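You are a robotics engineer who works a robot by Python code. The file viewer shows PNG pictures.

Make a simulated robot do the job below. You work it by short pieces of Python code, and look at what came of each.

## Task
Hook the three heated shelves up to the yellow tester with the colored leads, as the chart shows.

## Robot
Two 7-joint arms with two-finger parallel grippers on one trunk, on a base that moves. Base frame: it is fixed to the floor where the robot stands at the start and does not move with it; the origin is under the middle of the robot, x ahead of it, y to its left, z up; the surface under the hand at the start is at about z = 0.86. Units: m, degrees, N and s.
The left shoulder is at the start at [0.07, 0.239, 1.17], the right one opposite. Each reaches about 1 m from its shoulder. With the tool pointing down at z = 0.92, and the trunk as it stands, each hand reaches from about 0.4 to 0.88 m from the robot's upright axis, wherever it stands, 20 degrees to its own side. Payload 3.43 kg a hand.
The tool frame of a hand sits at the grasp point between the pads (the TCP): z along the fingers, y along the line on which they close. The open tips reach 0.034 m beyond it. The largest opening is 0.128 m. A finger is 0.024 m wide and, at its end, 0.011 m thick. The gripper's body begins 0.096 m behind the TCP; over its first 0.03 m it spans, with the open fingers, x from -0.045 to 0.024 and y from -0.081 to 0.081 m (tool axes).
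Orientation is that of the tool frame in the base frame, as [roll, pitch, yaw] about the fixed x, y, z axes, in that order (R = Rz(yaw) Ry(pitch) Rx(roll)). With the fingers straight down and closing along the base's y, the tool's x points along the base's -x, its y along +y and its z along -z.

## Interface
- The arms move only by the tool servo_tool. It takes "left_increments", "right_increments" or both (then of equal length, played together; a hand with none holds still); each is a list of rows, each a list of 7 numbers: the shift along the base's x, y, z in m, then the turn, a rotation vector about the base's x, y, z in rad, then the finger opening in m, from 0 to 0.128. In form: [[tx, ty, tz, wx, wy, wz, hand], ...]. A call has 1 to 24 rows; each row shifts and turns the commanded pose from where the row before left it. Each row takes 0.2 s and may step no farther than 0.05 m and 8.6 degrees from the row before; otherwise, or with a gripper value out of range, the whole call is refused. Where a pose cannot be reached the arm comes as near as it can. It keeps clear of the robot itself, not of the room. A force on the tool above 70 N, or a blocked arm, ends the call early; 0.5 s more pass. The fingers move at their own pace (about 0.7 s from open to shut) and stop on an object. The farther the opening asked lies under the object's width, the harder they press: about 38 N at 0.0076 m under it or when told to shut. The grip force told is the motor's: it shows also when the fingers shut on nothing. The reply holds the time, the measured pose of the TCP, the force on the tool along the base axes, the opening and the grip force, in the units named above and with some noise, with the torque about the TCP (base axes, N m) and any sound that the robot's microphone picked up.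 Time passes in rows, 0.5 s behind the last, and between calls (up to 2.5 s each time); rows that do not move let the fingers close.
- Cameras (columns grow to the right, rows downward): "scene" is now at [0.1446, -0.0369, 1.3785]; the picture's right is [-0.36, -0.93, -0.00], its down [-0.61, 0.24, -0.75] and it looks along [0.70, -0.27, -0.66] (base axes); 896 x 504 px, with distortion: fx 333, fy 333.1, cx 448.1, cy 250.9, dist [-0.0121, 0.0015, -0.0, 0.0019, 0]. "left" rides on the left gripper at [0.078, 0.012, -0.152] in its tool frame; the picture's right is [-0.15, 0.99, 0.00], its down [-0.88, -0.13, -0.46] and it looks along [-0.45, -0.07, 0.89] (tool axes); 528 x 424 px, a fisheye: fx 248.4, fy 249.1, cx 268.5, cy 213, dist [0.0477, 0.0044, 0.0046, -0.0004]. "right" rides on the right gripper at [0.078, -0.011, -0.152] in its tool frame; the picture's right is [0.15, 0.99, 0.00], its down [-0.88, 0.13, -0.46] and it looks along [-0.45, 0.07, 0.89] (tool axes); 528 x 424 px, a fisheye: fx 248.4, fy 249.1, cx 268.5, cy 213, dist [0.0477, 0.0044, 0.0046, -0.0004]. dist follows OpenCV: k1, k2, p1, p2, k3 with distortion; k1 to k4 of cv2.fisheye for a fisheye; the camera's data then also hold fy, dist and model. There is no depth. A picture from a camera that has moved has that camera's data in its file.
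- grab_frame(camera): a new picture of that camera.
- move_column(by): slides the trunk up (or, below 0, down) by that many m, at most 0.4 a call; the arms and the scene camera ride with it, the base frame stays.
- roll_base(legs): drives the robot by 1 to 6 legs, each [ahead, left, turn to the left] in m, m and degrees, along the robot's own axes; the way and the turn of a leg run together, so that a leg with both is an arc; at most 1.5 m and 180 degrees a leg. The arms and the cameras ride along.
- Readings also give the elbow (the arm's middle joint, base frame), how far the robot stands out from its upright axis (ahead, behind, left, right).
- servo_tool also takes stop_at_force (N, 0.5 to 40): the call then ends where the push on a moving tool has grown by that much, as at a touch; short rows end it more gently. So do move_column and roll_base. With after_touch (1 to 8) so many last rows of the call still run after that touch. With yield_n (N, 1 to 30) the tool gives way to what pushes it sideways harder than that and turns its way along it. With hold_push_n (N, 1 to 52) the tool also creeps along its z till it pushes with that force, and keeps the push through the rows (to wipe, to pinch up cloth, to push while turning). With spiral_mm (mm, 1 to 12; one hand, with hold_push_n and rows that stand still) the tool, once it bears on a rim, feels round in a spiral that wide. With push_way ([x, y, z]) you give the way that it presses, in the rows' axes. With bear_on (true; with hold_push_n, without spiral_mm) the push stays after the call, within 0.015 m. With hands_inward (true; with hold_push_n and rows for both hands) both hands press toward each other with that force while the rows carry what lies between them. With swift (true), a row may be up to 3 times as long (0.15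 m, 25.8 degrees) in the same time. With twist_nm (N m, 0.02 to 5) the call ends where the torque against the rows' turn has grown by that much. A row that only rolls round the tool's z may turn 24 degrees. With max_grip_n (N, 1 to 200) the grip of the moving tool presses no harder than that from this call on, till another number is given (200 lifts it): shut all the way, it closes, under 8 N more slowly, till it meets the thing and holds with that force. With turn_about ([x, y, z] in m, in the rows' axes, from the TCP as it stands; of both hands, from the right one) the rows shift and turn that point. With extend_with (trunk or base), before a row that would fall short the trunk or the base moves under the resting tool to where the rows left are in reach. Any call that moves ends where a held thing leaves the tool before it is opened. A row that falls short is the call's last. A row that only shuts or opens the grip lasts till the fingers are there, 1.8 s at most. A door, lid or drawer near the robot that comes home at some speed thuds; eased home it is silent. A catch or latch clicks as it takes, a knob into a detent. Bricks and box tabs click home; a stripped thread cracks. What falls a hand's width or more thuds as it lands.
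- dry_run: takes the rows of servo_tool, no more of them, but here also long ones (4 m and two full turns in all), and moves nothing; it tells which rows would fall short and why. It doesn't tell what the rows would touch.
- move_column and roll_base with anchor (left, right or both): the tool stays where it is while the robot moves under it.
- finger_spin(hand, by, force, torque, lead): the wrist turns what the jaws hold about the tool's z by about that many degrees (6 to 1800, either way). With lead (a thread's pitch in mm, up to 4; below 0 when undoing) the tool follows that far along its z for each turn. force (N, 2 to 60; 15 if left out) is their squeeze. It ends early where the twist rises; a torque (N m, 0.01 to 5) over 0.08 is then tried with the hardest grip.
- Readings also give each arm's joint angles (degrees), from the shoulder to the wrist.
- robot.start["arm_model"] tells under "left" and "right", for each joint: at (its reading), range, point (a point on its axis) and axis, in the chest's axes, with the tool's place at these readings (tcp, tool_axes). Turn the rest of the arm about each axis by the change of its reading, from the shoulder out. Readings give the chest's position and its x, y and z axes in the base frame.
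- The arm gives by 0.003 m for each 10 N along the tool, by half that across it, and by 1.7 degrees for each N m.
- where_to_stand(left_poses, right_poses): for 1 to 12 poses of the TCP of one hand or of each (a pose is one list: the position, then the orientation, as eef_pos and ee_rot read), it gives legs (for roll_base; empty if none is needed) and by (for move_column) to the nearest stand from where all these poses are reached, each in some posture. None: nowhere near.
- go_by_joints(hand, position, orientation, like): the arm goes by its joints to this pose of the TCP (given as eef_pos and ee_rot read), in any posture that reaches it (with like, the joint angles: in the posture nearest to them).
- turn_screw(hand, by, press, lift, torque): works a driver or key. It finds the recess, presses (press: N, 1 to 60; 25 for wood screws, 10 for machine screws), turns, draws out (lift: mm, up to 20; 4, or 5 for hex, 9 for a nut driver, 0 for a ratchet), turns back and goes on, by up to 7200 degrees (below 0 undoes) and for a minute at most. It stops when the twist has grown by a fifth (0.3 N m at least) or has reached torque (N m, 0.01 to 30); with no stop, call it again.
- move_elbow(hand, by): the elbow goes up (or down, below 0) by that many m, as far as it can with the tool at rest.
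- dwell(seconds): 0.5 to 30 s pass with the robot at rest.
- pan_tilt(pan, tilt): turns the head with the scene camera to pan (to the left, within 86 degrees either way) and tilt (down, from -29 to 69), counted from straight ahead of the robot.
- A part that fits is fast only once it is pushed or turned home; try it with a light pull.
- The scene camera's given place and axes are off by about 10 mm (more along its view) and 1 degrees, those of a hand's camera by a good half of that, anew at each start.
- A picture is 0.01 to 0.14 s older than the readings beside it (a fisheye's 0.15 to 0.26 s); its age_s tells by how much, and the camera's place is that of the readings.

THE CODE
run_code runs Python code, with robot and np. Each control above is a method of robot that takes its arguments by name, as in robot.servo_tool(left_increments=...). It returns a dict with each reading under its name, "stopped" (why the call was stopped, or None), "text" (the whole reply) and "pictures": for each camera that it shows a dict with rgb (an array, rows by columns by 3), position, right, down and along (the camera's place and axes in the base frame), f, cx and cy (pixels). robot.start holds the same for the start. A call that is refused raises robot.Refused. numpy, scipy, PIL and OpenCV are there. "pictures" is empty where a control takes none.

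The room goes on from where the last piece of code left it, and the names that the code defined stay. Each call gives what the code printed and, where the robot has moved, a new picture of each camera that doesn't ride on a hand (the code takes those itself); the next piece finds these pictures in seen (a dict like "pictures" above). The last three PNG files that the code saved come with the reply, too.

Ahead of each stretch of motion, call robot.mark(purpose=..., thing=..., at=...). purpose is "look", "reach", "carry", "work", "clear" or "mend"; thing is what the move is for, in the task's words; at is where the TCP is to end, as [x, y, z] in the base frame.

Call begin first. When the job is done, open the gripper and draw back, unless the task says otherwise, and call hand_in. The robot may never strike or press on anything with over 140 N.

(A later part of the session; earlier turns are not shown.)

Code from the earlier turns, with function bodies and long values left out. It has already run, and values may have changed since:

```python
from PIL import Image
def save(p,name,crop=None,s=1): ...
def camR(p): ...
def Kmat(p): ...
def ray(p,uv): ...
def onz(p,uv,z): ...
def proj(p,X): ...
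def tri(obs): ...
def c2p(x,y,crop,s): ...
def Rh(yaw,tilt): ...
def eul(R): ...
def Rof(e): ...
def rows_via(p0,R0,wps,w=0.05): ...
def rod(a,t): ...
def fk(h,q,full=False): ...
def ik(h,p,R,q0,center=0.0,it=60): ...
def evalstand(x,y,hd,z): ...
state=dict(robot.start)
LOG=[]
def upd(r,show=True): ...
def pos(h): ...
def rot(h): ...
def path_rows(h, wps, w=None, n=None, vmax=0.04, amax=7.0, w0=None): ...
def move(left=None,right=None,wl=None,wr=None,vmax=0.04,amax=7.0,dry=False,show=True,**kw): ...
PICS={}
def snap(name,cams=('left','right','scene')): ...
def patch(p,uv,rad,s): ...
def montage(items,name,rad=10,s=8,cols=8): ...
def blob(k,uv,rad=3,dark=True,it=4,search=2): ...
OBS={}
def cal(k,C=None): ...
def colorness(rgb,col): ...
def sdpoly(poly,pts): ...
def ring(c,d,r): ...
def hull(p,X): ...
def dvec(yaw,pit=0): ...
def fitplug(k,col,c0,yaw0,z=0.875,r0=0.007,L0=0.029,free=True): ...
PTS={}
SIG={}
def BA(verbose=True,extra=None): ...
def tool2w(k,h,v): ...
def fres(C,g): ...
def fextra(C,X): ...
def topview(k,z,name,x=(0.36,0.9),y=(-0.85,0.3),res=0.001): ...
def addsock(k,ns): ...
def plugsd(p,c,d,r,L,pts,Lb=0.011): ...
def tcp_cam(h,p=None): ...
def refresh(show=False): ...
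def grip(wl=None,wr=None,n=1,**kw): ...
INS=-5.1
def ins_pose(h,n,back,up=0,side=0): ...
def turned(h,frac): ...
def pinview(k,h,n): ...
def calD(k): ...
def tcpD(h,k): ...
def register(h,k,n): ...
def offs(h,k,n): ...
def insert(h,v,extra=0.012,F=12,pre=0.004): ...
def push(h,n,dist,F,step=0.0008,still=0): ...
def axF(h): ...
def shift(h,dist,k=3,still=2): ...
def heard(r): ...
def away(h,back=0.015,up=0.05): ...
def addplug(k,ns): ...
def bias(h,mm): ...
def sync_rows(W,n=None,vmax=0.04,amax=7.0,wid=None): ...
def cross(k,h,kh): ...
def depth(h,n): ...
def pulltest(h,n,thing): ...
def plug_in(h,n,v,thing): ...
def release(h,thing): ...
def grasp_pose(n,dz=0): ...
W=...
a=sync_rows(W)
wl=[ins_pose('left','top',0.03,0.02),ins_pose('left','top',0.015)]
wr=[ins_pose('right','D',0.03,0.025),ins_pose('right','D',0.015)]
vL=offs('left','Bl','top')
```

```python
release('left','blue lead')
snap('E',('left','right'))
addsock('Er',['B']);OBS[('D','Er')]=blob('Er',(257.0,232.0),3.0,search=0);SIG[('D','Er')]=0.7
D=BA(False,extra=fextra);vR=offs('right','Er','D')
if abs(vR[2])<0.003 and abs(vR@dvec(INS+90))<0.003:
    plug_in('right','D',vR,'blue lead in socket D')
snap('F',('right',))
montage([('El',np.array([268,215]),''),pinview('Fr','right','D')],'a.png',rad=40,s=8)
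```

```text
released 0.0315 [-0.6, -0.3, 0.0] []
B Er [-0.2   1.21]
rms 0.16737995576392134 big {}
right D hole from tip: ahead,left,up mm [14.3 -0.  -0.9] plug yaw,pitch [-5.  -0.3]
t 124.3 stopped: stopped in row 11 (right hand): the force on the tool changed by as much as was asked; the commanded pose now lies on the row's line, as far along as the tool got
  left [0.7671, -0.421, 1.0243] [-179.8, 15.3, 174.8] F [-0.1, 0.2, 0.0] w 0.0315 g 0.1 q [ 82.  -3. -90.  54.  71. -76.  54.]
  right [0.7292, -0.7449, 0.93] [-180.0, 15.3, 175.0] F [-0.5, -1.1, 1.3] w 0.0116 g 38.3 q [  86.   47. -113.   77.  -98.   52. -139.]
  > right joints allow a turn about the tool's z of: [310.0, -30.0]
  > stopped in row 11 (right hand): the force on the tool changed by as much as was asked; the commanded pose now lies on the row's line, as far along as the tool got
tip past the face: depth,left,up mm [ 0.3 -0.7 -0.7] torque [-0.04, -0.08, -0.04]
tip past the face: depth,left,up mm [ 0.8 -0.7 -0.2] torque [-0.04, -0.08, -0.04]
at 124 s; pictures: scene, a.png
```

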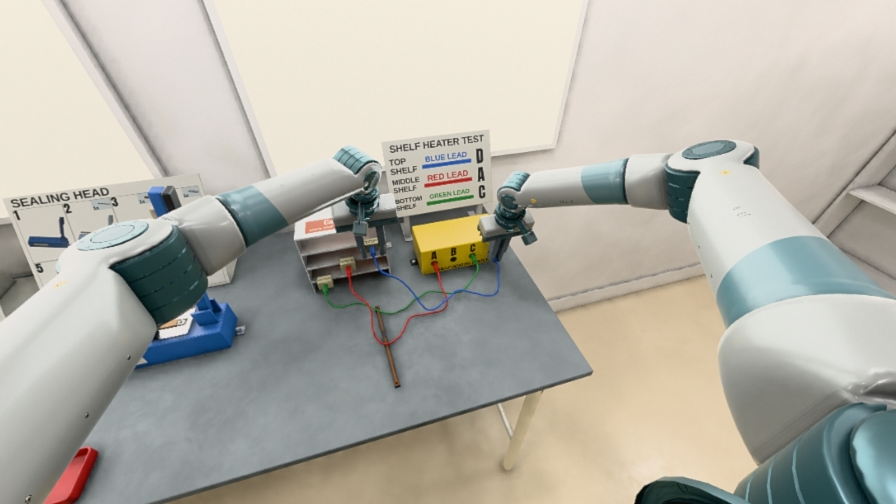

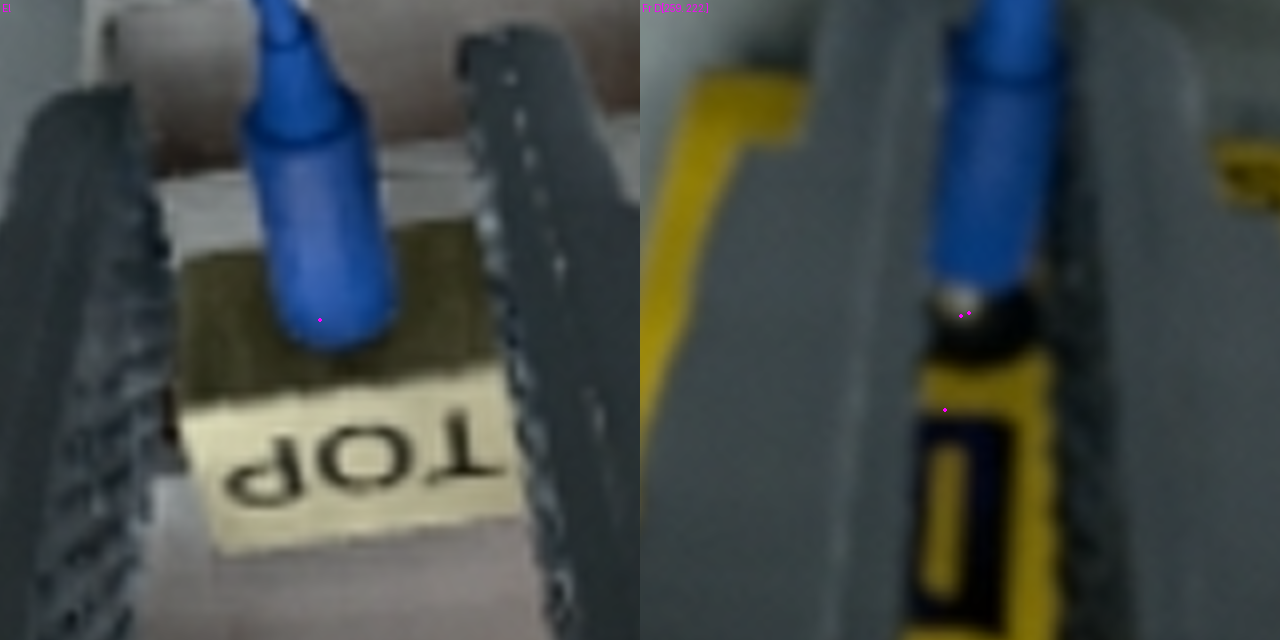

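```python
snap('G',('left','right'))
addsock('Gr',['B']);addsock('Gl',['B']);D=BA(False,extra=fextra);offs('right','Gr','D')
def bright(k,uv,rad,s,g=0.55):
    t=patch(PICS[k],np.array(uv,float),rad,s);return (255*(t/255.)**g).astype('u1')
u=proj(calD('Gl'),PTS['D'])[0];print(u,proj(calD('Gr'),PTS['D']))
Image.fromarray(np.hstack([bright('Gr',(259,222),18,16),bright('Er',(259,228),18,16)])).save('a.png')
Image.fromarray(np.hstack([bright('Gl',u,14,20,0.7),bright('El',u,14,20,0.7)])).save('b.png')
for r in LOG[-4:]: print(r['time_s'],r['right_eef_pos'],r['right_ee_rot'],r['right_contact_force'],r['right_ft_torque'])
print(tcpD('right','Er')[0],tcpD('right','Gr')[0],tcp_cam('right',PICS['Gr'])[0])
```

```text
B Gr [-0.54  0.1 ]
B Gl [-1.14  1.02]
rms 0.16914356191226151 big {}
right D hole from tip: ahead,left,up mm [-0.7  0.4  0.2] plug yaw,pitch [-5.  -0.2]
[ 58.345  200.6072] [[259.7969 221.2145]]
119.3 [0.7126, -0.742, 0.931] [180.0, 15.2, 175.1] [0.2, 0.3, -0.3] [-0.02, 0.02, 0.01]
121.0 [0.7161, -0.7437, 0.929] [-180.0, 15.2, 175.0] [0.2, 0.5, 0.3] [-0.02, 0.0, 0.01]
121.7 [0.7134, -0.7436, 0.9301] [-180.0, 15.2, 175.0] [-0.3, 0.1, -0.1] [-0.01, -0.01, 0.02]
124.3 [0.7292, -0.7449, 0.93] [-180.0, 15.3, 175.0] [-0.5, -1.1, 1.3] [-0.04, -0.08, -0.04]
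[ 0.7151 -0.7426  0.929 ] [ 0.73   -0.7443  0.928 ] [ 0.7301 -0.7446  0.928 ]
at 124 s; pictures: a.png, b.png
```

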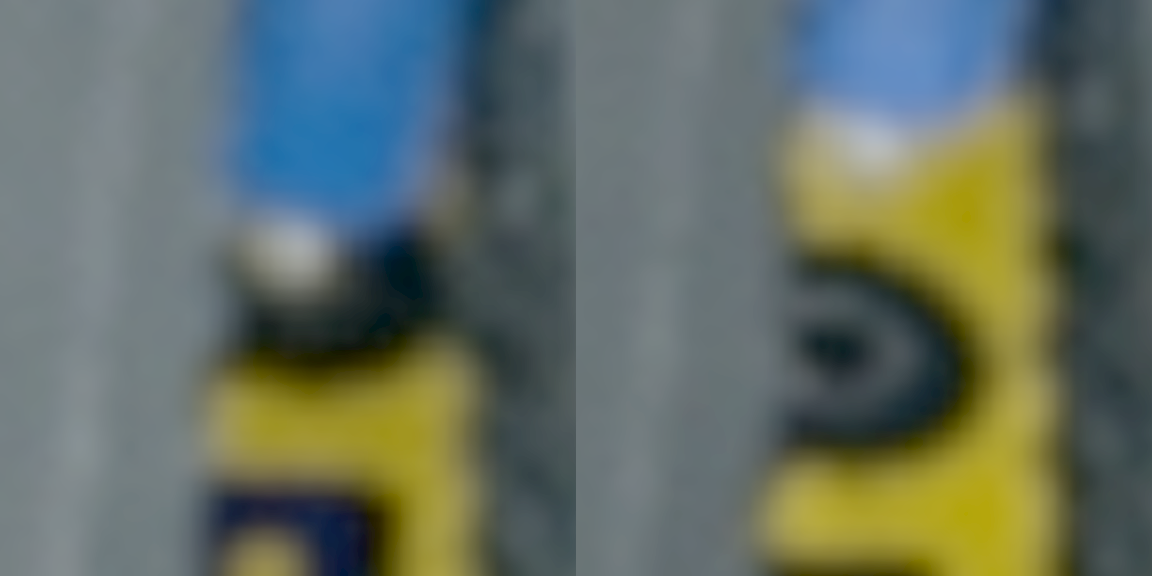

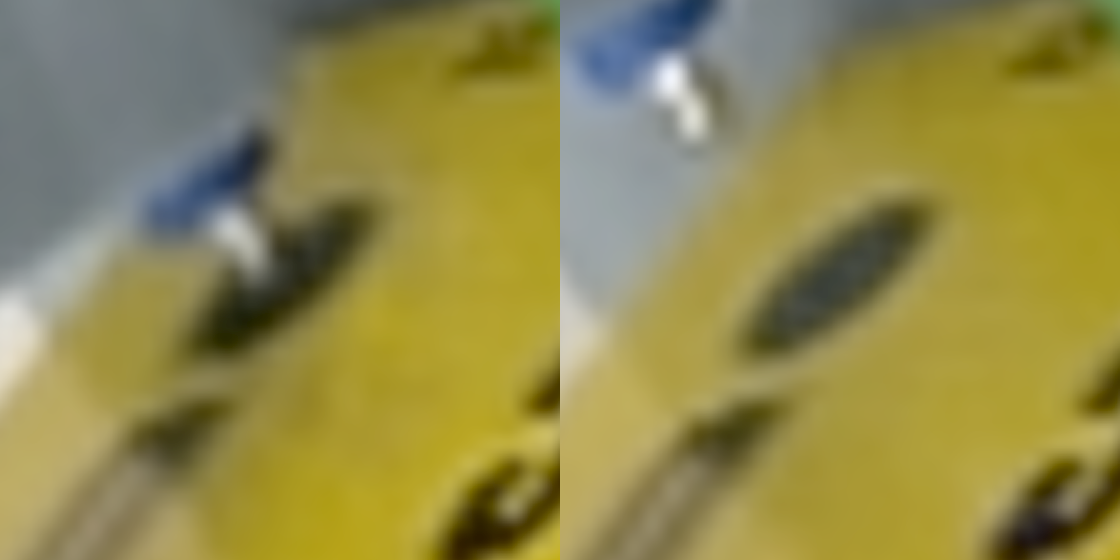

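```python
r=upd(robot.dwell(seconds=0.5));print(r.get('right_mean force'),r['right_ft_torque'],r.get('left_mean force'))
montage([cross('El','right','Er'),cross('Gl','right','Gr'),cross('Al','right','Ar')],'a.png',rad=12,s=17)
```

```text
t 124.8 stopped: None
  left [0.7671, -0.421, 1.0243] [-179.8, 15.3, 174.8] F [-0.4, -1.0, -0.5] w 0.0315 g 0.1 q [ 82.  -3. -90.  54.  71. -76.  54.]
  right [0.7292, -0.7449, 0.93] [-179.9, 15.3, 175.0] F [-0.3, -0.9, 1.1] w 0.0116 g 38.1 q [  86.   47. -113.   77.  -98.   52. -139.]
[-0.49, -0.76, 1.01] [0.0, -0.03, -0.05] [-0.15, 0.34, 0.3]
at 125 s; pictures: scene, a.png
```

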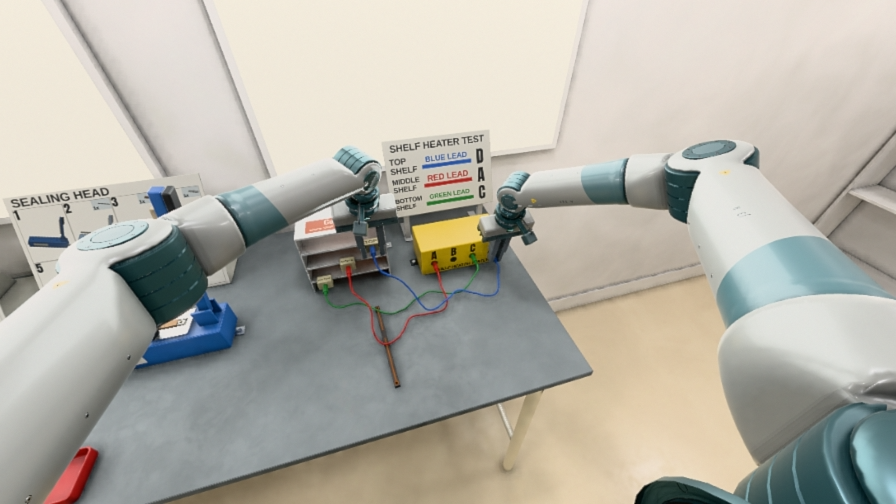

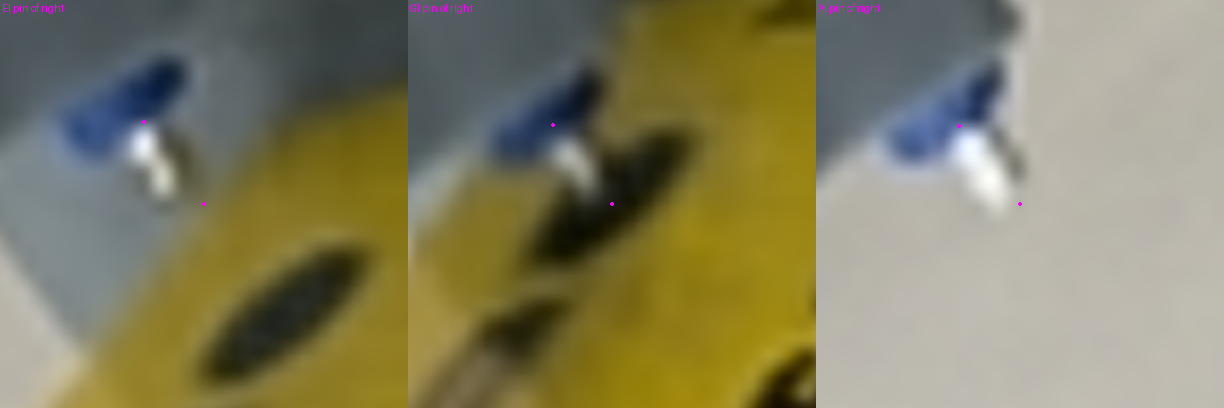

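```python
refresh()
robot.mark(purpose='work',thing='blue lead in socket D',at=(pos('right')+dvec(INS)*0.009).tolist())
lat=dvec(INS+90)*(-0.0006)+[0,0,0.0009]
rows=[[*lat,0,0,0,0.0],[0]*7]+[[*(dvec(INS)*0.0008),0,0,0,0.0]]*17
r=upd(robot.servo_tool(right_increments=[[float(x) for x in q] for q in rows],stop_at_force=12));dp=depth('right','D')
if dp>0.0035:
    r=push('right','D',0.012,26)
    if heard(r): pulltest('right','D','blue lead in socket D')
snap('H',('left','right'))
montage([pinview('Hr','right','D')],'a.png',rad=40,s=8)
```

```text
t 128.7 stopped: stopped in row 17 (right hand): the force on the tool changed by as much as was asked; the commanded pose now lies on the row's line, as far along as the tool got
  left [0.7674, -0.4211, 1.0241] [-179.8, 15.3, 174.8] F [0.3, -0.4, 1.1] w 0.0315 g 0.0 q [ 82.  -3. -90.  54.  71. -76.  54.]
  right [0.7349, -0.7449, 0.9287] [-179.8, 14.5, 175.0] F [-2.7, -1.0, -2.0] w 0.0116 g 38.4 q [  86.   46. -112.   75.  -97.   53. -141.]
  > right joints allow a turn about the tool's z of: [310.0, -30.0]
  > stopped in row 17 (right hand): the force on the tool changed by as much as was asked; the commanded pose now lies on the row's line, as far along as the tool got
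tip past the face: depth,left,up mm [ 6.2 -0.8  0.7] torque [0.0, 0.14, -0.03]
t 131.9 stopped: None
  left [0.7651, -0.4186, 1.0254] [-179.8, 15.4, 174.7] F [-0.3, -0.1, 0.2] w 0.0315 g 0.0 q [ 82.  -4. -90.  54.  71. -76.  54.]
  right [0.7388, -0.7456, 0.9282] [179.9, 14.1, 175.2] F [-20.0, 4.0, 1.2] w 0.0116 g 38.0 q [  85.   45. -112.   72.  -95.   53. -143.]
  > right joints allow a turn about the tool's z of: [320.0, -20.0]
  > heard: snap
tip past the face: depth,left,up mm [10.1  0.1 -0. ] torque [0.13, 0.46, 0.08]
from -20.3 back 11.8 pull [2.98, 2.23, -2.66] []
tip past the face: depth,left,up mm [10.1  0.4 -0.6] torque [0.08, 0.0, 0.04]
at 134 s; pictures: scene, a.png
```

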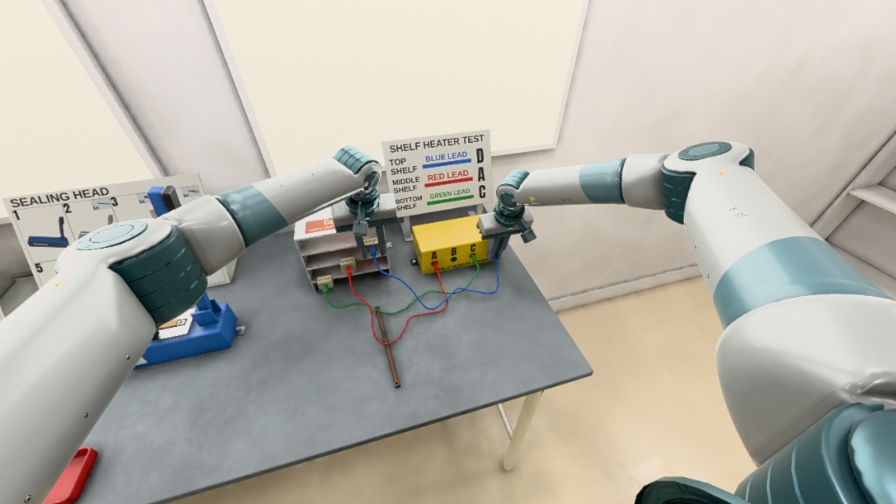

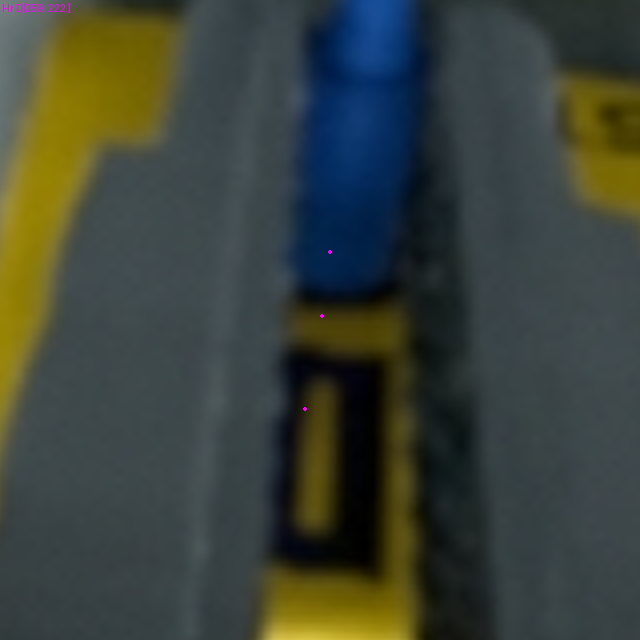

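```python
release('right','blue lead');refresh()
wl=[away('left'),((0.60,-0.24,1.15),rot('left'))];wr=[away('right'),((0.58,-0.76,1.10),rot('right'))]
robot.mark(purpose='clear',thing='blue lead',at=[0.58,-0.76,1.10])
move(left=wl,right=wr,vmax=0.03)
snap('I')
save(PICS['Is'],'a.png',(280,110,560,400),4);save(PICS['Il'],'b.png',s=2);save(PICS['Ir'],'c.png',s=2)
for k,a_,b_ in(('bs',(377.5,306),(397.5,386)),('Is',(377.5,306),(397.5,386))): print(onz(cal(k),a_,0.865),onz(cal(k),b_,0.865))
```

```text
released 0.0316 [-0.6, 0.3, -0.2] []
t 137.9 stopped: None
  left [0.5994, -0.2413, 1.1513] [-179.8, 15.4, 174.7] F [1.0, -0.5, 1.2] w 0.0315 g 0.0 q [ 90.  30. -84. 113.  77. -92.  77.]
  right [0.5791, -0.7607, 1.1019] [179.9, 15.5, 175.1] F [-0.4, 0.2, 0.7] w 0.0316 g 0.1 q [ 105.   70. -111.  114. -100.   72. -129.]
  > left joints allow a turn about the tool's z of: [250.0, -100.0]
  > right joints allow a turn about the tool's z of: [300.0, -40.0]
[ 0.7126 -0.4019  0.865 ] [ 0.4865 -0.3943  0.865 ]
[ 0.7147 -0.4016  0.865 ] [ 0.4879 -0.3941  0.865 ]
at 138 s; pictures: scene, a.png, b.png, c.png
```

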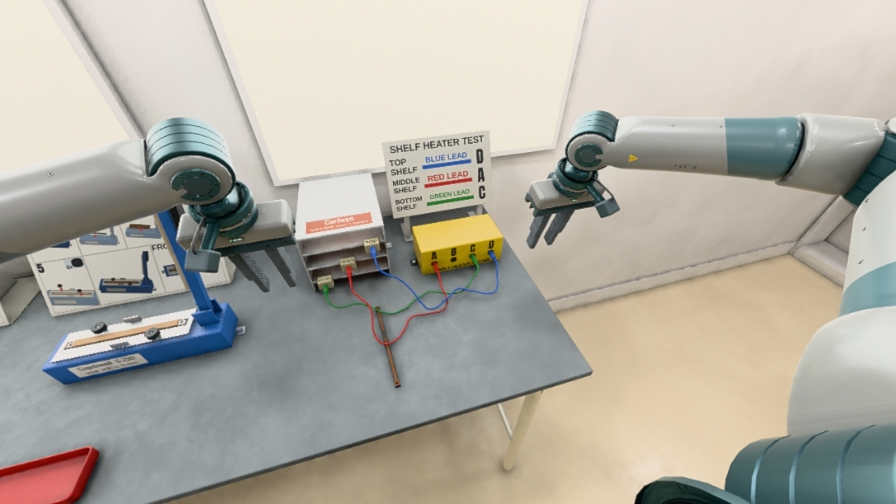

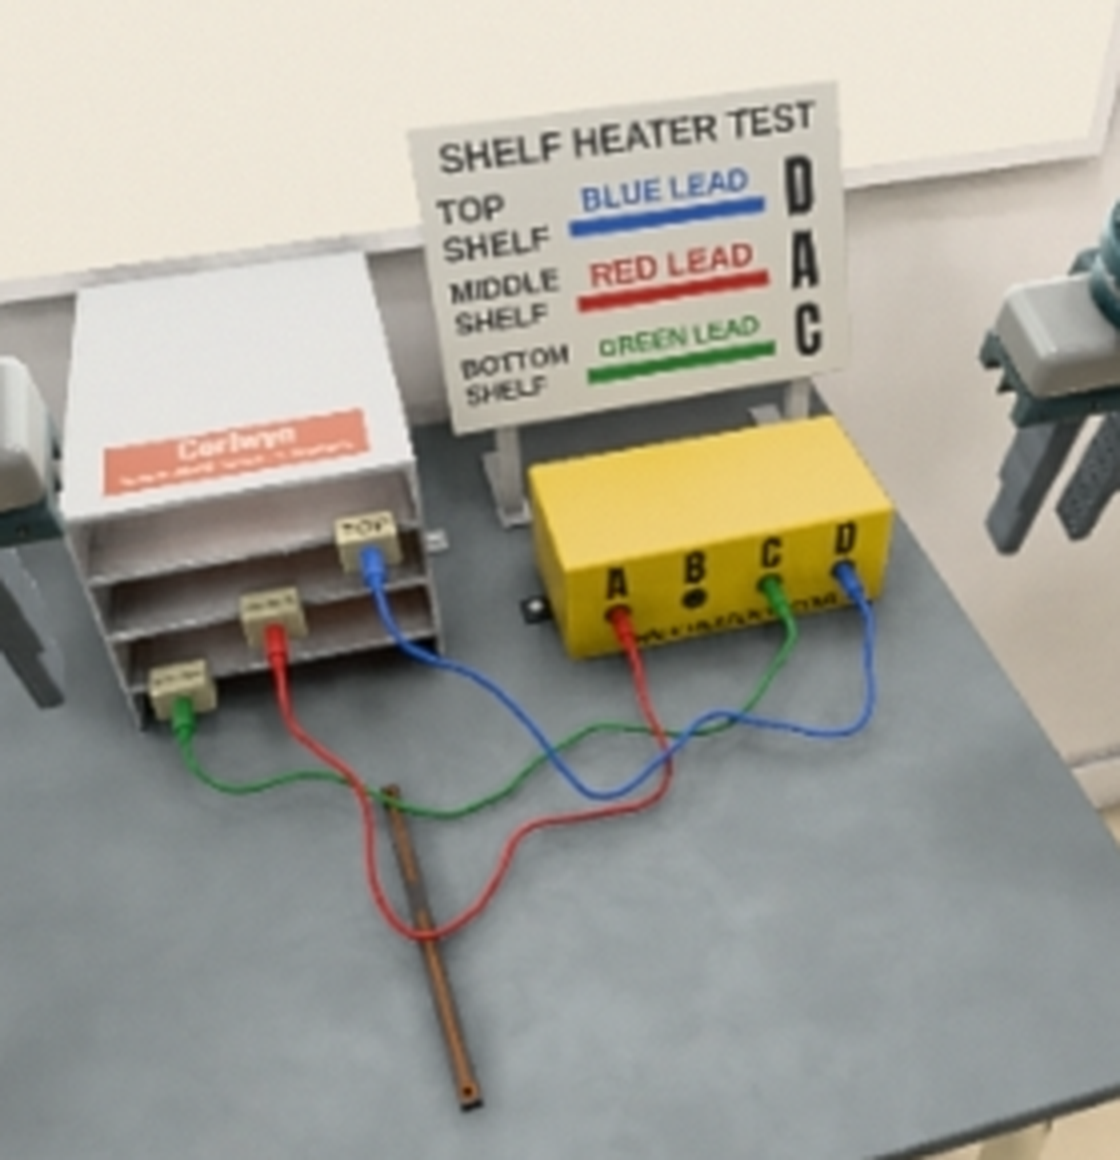

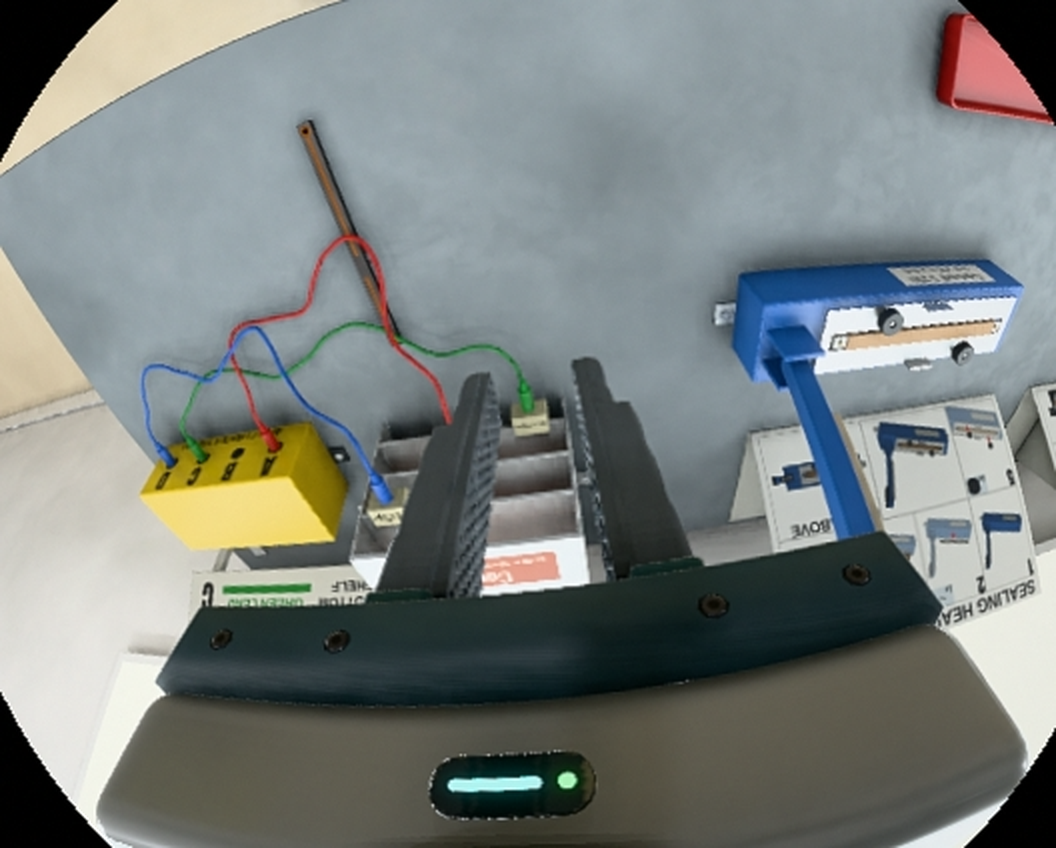

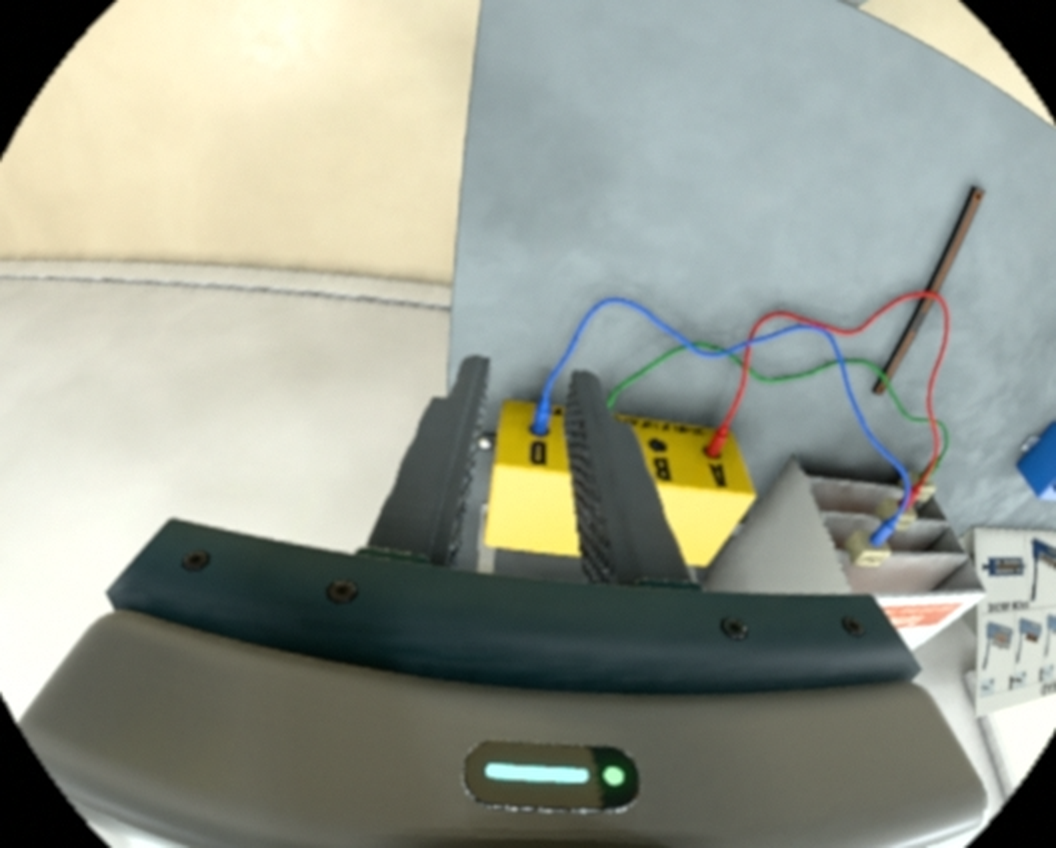

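Request:
hand_in()

```text
Handed in.
```

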